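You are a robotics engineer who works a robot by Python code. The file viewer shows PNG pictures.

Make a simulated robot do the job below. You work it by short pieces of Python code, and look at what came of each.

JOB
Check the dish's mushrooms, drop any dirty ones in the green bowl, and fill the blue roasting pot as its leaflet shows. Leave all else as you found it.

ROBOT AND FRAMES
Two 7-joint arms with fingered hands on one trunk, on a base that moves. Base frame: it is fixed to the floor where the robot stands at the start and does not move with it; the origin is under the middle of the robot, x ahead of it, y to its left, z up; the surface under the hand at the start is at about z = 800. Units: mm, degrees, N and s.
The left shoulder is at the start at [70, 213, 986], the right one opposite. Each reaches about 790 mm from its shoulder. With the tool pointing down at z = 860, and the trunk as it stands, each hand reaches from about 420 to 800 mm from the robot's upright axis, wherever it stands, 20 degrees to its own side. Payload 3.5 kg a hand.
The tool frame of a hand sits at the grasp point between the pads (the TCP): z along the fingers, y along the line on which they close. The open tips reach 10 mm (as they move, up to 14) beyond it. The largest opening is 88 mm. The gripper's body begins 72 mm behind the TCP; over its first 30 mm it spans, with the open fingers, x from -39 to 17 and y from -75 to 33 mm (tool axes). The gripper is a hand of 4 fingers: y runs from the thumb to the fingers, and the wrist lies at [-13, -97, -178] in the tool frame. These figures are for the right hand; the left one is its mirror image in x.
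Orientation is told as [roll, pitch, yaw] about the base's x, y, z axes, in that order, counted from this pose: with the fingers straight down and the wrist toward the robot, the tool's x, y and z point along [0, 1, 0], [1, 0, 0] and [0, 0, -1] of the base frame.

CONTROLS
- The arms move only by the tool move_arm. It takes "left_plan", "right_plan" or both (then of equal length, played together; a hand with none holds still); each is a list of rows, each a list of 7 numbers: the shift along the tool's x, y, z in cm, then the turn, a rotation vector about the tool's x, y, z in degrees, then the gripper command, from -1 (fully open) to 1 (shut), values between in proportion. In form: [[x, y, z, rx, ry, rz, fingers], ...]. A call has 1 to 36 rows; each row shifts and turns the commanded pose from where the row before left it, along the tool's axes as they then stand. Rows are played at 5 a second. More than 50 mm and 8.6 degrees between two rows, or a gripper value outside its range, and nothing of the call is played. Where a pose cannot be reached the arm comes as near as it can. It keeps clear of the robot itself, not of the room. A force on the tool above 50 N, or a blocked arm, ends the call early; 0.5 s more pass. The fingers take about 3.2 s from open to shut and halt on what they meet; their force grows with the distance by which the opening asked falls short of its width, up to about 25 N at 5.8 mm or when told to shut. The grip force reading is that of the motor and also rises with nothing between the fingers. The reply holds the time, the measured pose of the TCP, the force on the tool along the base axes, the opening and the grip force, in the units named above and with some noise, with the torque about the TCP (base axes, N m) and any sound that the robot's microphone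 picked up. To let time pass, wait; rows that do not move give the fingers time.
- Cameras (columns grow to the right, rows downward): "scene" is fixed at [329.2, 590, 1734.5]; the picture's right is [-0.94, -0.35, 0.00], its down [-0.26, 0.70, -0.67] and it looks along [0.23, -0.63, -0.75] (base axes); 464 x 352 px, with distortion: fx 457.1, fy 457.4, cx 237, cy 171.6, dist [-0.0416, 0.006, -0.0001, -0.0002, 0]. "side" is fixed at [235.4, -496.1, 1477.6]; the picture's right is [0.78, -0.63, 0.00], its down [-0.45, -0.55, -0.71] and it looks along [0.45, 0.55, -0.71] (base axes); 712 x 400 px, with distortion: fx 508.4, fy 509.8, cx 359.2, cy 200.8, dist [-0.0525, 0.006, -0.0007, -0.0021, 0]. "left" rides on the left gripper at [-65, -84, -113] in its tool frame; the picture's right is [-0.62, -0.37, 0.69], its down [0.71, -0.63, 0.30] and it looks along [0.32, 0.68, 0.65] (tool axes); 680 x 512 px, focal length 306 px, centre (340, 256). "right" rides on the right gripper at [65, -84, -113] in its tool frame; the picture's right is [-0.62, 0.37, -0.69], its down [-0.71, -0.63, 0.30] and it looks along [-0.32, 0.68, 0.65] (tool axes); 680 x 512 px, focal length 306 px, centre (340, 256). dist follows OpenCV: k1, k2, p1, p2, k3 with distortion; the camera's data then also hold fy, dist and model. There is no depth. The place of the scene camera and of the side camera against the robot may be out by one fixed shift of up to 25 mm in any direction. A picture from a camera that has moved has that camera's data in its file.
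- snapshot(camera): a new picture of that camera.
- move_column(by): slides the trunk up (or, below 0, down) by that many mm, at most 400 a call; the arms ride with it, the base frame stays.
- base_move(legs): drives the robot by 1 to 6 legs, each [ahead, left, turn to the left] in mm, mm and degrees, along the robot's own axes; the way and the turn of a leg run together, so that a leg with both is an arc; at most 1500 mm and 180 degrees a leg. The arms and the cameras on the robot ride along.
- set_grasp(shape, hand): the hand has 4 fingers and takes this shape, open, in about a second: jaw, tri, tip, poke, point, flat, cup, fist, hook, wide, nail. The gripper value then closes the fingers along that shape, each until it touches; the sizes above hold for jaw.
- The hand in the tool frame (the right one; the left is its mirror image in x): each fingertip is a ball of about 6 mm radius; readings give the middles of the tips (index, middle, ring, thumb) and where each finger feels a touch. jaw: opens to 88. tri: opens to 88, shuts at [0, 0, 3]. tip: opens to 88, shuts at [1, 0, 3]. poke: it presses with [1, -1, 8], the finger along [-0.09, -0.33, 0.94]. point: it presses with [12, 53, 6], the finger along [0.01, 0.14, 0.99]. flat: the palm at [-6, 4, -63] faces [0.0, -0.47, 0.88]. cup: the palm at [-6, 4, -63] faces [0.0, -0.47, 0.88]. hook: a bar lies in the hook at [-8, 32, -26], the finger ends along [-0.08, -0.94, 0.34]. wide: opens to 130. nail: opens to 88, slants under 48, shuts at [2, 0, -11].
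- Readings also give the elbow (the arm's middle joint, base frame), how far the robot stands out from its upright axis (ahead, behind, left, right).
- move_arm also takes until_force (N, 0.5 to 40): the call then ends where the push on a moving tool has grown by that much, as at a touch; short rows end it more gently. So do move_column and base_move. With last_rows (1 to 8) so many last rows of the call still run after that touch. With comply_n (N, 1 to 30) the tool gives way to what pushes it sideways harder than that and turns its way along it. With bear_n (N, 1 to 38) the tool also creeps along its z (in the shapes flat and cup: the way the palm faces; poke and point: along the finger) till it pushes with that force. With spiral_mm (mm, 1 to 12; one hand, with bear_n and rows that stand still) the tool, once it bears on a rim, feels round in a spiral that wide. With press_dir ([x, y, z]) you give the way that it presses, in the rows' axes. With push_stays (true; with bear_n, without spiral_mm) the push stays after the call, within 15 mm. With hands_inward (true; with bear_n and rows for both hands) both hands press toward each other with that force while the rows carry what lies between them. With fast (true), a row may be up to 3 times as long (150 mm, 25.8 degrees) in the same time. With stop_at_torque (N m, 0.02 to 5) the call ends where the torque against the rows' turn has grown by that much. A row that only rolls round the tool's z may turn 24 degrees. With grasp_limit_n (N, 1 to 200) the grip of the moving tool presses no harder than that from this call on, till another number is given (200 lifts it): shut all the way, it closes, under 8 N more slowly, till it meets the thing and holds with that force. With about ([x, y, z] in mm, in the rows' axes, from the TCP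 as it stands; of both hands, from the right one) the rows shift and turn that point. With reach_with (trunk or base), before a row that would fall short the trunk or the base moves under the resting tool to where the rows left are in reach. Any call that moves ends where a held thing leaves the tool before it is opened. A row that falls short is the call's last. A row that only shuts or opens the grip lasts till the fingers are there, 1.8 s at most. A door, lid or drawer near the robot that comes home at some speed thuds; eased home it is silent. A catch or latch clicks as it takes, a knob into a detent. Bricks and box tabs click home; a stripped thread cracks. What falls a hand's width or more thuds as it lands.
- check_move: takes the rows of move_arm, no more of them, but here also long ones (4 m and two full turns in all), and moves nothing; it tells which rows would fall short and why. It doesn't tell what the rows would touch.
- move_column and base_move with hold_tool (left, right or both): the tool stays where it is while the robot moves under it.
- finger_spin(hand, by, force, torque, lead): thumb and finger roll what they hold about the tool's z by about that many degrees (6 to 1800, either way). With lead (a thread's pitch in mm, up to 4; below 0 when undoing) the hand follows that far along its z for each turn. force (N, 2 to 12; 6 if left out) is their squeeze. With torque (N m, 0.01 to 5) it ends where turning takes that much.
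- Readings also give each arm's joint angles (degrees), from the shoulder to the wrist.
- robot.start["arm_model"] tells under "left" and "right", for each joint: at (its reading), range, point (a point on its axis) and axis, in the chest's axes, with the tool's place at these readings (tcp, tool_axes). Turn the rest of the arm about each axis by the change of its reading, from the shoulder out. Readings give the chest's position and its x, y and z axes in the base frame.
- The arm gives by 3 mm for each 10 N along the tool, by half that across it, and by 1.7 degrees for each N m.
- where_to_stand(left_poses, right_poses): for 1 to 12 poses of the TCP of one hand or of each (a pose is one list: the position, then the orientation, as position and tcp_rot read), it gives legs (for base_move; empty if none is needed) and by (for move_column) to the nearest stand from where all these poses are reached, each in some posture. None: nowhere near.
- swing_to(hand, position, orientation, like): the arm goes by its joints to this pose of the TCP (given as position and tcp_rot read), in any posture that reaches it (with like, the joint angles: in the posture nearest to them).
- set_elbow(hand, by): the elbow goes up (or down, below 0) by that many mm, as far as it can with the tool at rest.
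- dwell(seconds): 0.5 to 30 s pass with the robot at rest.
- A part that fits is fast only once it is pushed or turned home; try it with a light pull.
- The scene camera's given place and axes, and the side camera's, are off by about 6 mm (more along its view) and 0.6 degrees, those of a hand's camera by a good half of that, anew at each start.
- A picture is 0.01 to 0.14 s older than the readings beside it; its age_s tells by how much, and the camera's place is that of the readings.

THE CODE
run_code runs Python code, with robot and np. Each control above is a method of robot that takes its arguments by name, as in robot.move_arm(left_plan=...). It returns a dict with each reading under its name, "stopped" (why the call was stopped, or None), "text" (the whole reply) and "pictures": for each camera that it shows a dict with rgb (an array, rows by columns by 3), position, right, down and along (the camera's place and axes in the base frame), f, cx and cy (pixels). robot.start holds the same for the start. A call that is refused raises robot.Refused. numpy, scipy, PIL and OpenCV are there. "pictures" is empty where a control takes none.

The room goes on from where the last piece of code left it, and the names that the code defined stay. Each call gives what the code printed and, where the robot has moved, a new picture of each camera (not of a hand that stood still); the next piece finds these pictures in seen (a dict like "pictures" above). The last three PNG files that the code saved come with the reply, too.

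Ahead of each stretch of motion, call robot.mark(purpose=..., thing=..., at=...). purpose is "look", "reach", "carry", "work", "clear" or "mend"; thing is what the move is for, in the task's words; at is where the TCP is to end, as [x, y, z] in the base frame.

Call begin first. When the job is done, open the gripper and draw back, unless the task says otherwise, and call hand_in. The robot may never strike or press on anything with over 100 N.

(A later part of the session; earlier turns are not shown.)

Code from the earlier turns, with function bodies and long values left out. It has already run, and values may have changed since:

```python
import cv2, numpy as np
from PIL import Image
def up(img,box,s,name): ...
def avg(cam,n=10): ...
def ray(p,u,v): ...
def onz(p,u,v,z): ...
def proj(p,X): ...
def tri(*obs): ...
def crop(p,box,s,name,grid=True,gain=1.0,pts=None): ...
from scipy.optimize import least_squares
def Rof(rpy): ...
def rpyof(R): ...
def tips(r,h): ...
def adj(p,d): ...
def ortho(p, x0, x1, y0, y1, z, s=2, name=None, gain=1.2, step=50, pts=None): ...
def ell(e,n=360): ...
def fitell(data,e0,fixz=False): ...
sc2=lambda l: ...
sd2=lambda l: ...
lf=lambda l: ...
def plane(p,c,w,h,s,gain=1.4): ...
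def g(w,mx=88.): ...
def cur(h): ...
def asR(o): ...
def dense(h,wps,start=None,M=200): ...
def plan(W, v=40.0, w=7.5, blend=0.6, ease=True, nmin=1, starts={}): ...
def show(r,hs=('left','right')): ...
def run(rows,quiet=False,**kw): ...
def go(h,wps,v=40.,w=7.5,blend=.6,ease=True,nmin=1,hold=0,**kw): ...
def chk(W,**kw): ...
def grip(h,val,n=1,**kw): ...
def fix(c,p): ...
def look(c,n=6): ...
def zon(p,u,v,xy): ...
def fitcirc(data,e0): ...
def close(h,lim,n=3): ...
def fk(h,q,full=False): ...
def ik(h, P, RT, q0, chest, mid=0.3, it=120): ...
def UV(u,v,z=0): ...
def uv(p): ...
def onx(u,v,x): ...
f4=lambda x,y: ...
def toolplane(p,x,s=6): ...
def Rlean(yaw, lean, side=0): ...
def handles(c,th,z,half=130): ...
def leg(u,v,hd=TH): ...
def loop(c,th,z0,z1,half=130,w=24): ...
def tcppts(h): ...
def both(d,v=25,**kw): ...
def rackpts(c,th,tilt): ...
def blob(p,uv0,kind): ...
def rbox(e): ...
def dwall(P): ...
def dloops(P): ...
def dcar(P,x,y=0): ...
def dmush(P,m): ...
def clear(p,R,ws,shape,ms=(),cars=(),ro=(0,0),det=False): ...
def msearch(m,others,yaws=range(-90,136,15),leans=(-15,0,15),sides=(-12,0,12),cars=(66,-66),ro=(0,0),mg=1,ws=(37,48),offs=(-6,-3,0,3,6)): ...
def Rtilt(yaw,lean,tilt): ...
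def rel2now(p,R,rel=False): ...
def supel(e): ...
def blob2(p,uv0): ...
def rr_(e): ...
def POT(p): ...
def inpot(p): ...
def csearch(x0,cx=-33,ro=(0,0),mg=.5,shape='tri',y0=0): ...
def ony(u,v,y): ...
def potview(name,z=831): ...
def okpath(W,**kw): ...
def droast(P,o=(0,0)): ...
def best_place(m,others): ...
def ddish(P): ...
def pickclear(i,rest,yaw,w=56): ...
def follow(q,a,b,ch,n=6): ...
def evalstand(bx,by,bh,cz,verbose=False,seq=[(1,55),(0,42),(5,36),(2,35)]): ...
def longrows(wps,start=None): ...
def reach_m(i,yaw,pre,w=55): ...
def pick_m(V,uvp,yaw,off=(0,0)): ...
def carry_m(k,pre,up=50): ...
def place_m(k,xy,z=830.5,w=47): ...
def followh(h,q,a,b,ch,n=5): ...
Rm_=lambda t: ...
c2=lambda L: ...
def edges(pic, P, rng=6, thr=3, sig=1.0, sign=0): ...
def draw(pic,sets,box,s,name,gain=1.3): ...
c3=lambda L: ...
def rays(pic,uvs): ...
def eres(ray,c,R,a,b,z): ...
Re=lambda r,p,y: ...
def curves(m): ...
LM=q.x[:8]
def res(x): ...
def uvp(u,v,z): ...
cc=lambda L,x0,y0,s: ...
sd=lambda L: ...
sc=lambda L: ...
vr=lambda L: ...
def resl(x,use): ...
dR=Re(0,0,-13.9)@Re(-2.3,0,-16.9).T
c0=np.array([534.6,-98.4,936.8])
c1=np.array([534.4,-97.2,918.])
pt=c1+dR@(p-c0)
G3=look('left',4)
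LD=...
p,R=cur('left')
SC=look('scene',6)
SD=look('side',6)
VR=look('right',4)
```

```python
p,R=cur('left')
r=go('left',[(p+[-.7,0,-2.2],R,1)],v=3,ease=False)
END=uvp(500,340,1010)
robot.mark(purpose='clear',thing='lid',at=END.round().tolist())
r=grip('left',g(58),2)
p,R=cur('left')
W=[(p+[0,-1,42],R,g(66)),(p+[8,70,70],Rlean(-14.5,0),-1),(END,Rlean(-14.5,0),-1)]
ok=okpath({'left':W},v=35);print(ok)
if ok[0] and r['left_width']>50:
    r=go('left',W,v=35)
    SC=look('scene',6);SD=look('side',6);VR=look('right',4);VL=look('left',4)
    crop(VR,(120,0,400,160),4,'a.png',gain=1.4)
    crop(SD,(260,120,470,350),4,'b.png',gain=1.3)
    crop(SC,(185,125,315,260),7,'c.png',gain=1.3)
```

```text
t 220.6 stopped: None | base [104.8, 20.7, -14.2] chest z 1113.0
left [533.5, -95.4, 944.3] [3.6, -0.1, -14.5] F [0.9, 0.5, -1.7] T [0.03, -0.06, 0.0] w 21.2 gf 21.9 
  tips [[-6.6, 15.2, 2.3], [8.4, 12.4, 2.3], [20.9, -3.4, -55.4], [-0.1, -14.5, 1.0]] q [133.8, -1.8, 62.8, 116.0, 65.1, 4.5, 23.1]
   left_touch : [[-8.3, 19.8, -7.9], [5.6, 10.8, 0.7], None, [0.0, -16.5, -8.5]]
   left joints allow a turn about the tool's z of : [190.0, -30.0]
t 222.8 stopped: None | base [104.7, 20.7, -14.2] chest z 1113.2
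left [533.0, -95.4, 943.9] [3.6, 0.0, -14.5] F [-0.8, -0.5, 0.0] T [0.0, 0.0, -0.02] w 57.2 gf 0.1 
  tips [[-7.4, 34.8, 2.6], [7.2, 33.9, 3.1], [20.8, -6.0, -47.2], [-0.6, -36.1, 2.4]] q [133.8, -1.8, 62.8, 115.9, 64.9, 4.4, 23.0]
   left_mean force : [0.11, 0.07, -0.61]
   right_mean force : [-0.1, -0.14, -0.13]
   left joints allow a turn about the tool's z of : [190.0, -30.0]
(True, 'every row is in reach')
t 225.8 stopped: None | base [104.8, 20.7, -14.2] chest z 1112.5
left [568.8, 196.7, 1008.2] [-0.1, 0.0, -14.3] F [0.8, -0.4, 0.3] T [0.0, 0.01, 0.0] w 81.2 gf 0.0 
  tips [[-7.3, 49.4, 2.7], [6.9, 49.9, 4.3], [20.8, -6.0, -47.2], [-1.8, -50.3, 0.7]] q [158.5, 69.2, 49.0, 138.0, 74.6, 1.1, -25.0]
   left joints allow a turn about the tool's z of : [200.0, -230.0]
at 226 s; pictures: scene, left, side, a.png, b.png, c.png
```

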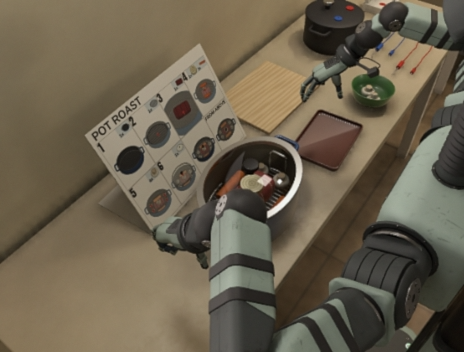

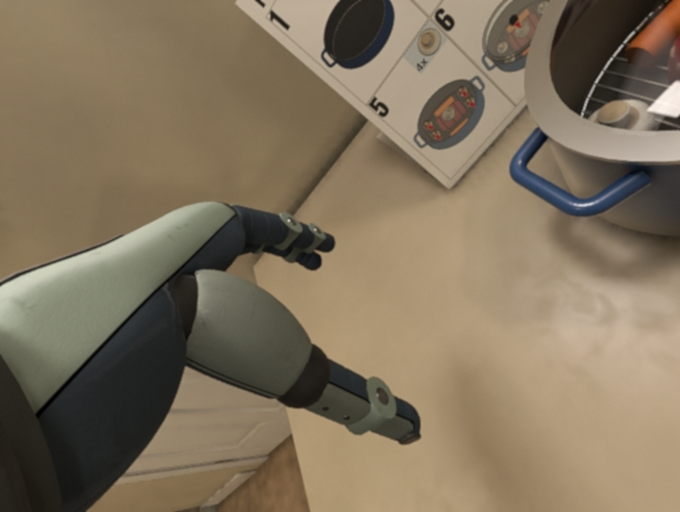

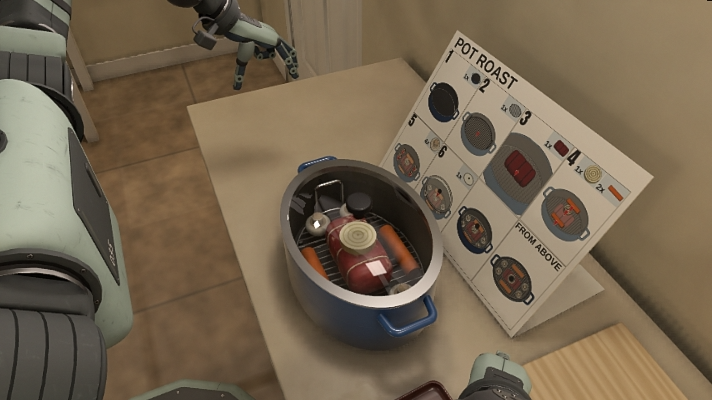

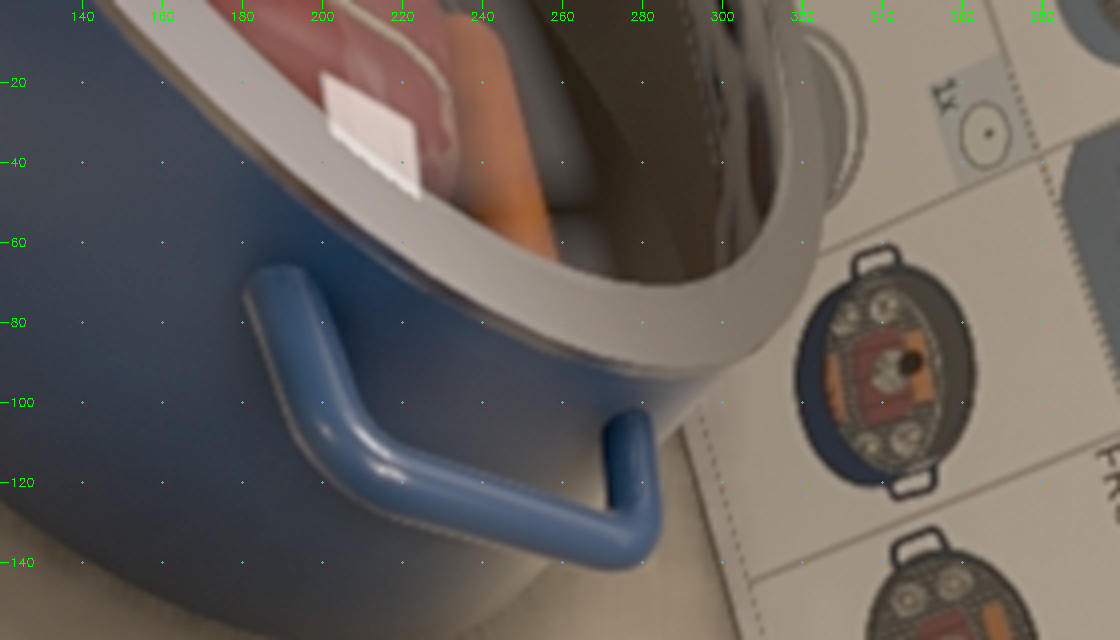

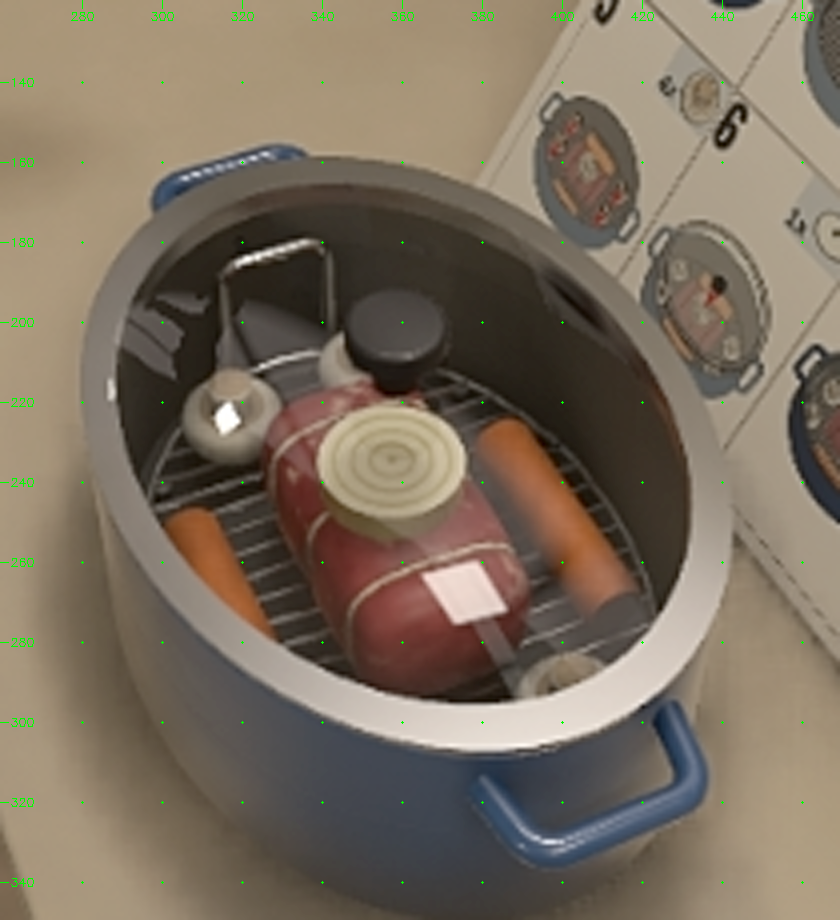

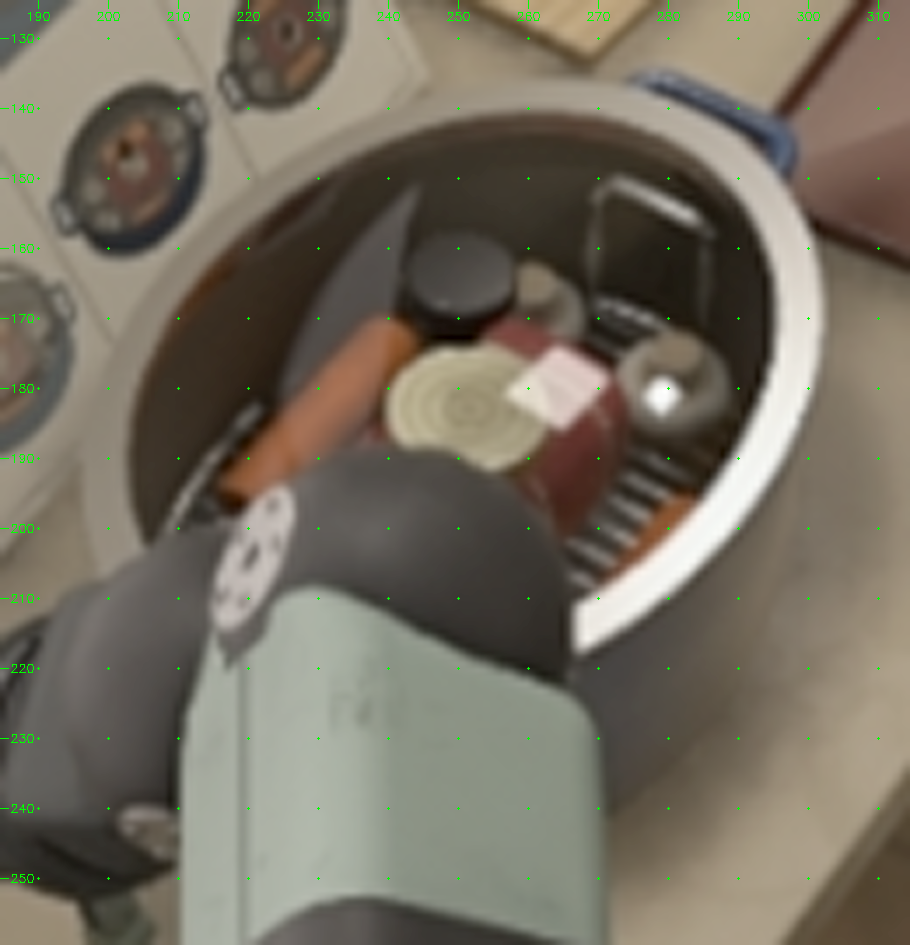

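```python
LD=[(SD,0,sd([(80,390),(97,490),(145,585),(210,655),(300,715),(400,746),(480,752),(580,736),(660,688),(715,610),(732,520),(712,425),(660,335),(600,270),(520,213),(420,171),(320,154),(95,300)])),
    (SD,1,sd([(116,390),(125,460),(160,535),(220,607),(300,664),(380,693),(470,703),(560,692),(630,652),(676,585),(691,510),(676,430)])),
    (SC,0,sc([(82,470),(110,345),(180,245),(300,148),(420,97),(540,78),(740,140),(800,220),(824,320),(805,425),(745,530),(660,608),(585,650)])),
    (SC,1,sc([(128,460),(145,360),(200,270),(300,182),(420,128),(540,113),(650,130),(730,185),(775,290),(760,400),(705,495),(640,560),(580,600)]))]
LR=[(rays(p_,x),k) for p_,k,x in LD]
q=least_squares(resl,np.r_[534,-98,905,0,0,-14.5,LM],args=(range(4),),loss='soft_l1');print(q.x.round(1),np.std(q.fun).round(2))
a=robot.start['pictures']['scene']['rgb'];b=robot.snapshot(camera='scene')['pictures']['scene']['rgb']
Image.fromarray(np.hstack([a,b])).resize((1856,704),Image.BICUBIC).save('a.png')
a=robot.start['pictures']['side']['rgb'];b=robot.snapshot(camera='side')['pictures']['side']['rgb']
Image.fromarray(np.vstack([a,b])).resize((1068,1200),Image.BICUBIC).save('b.png')
crop(VL,(490,0,680,250),4,'c.png',gain=1.3,grid=False)
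```

```text
[535.6 -97.2 902.    0.   -0.4 -14.  152.4 112.5  12.2 134.2  98.3  13.9
 138.  102. ] 1.09
at 229 s; pictures: a.png, b.png, c.png
```

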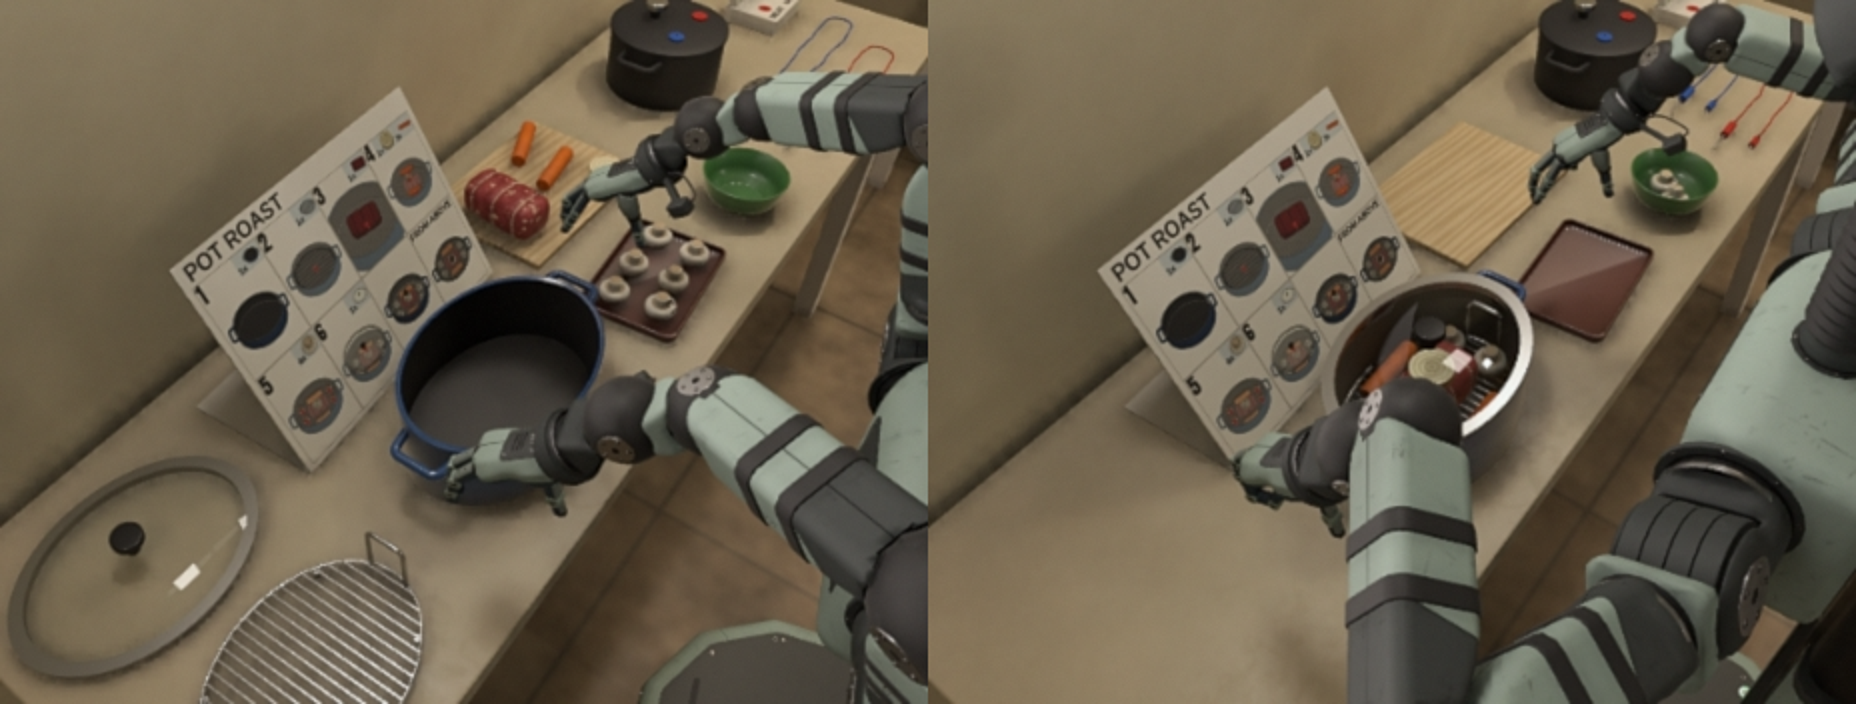

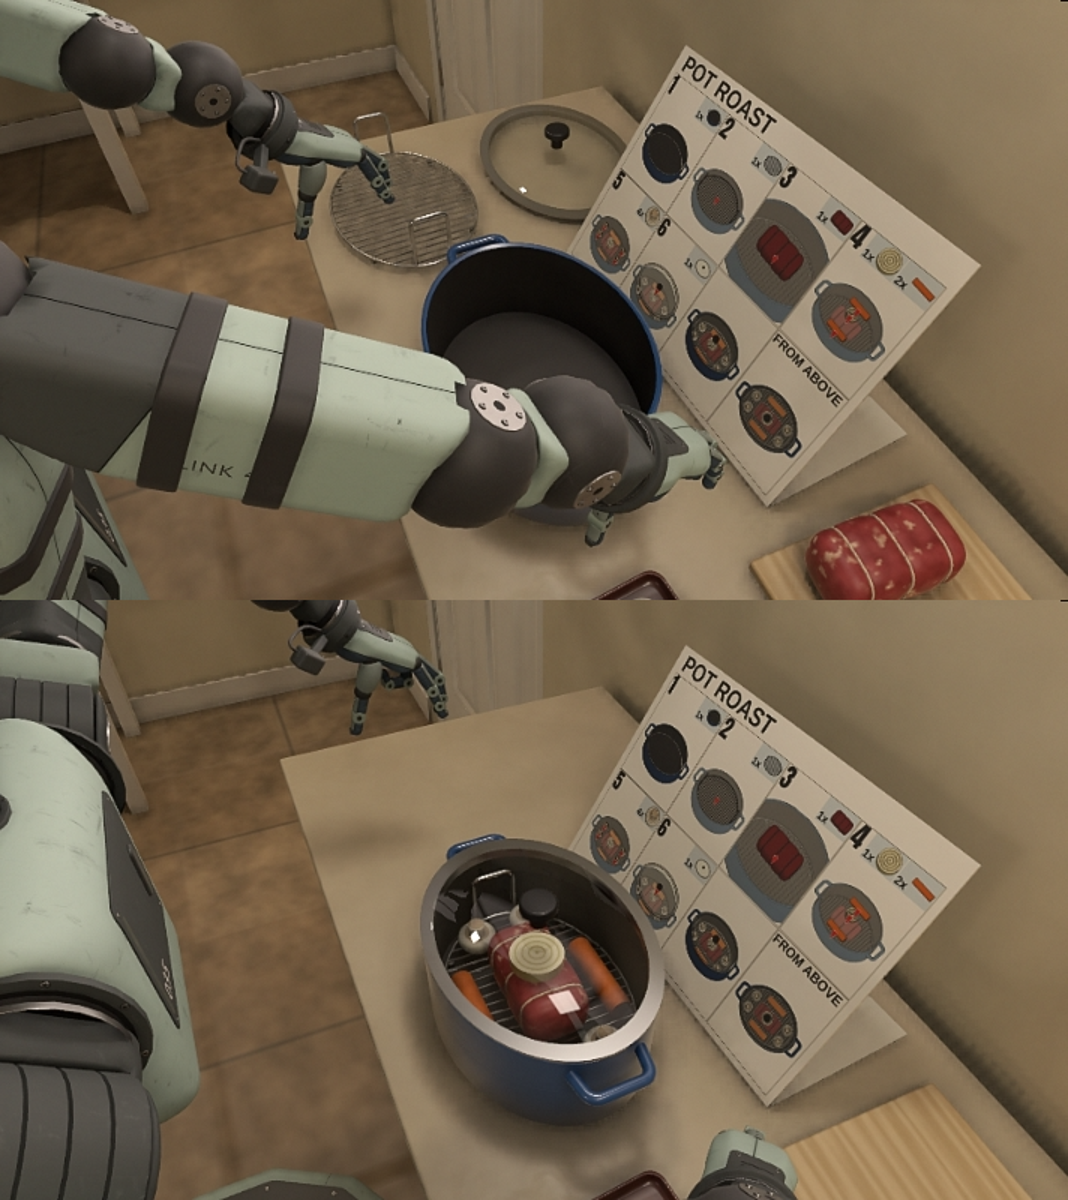

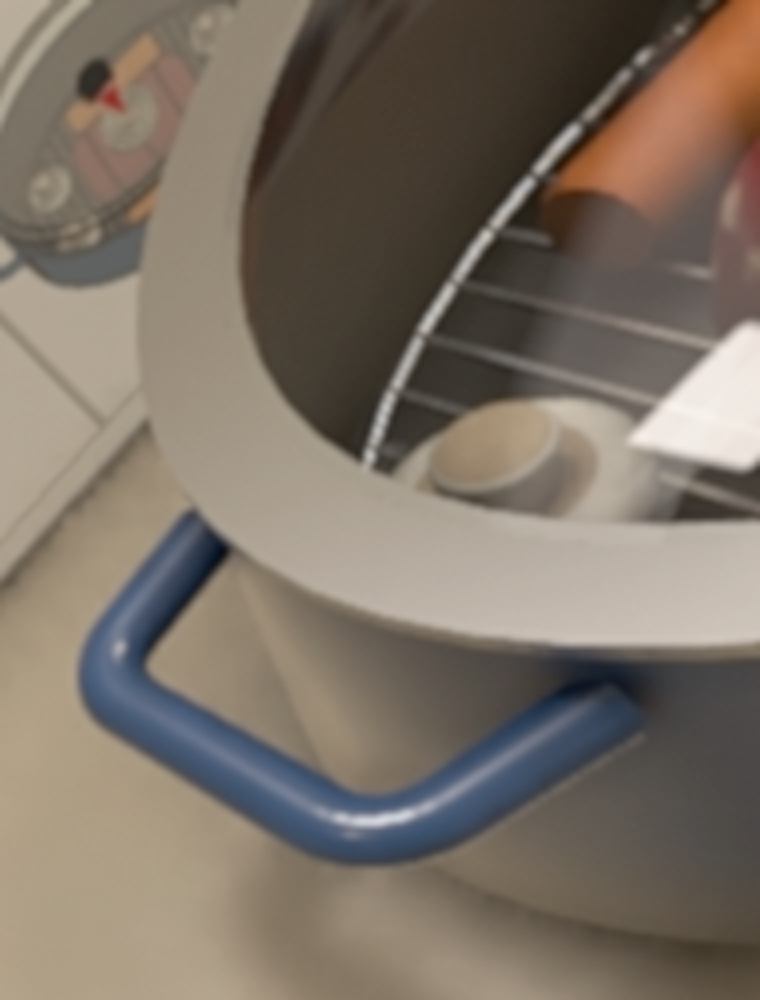

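Request:
hand_in()

```text
Handed in.
```

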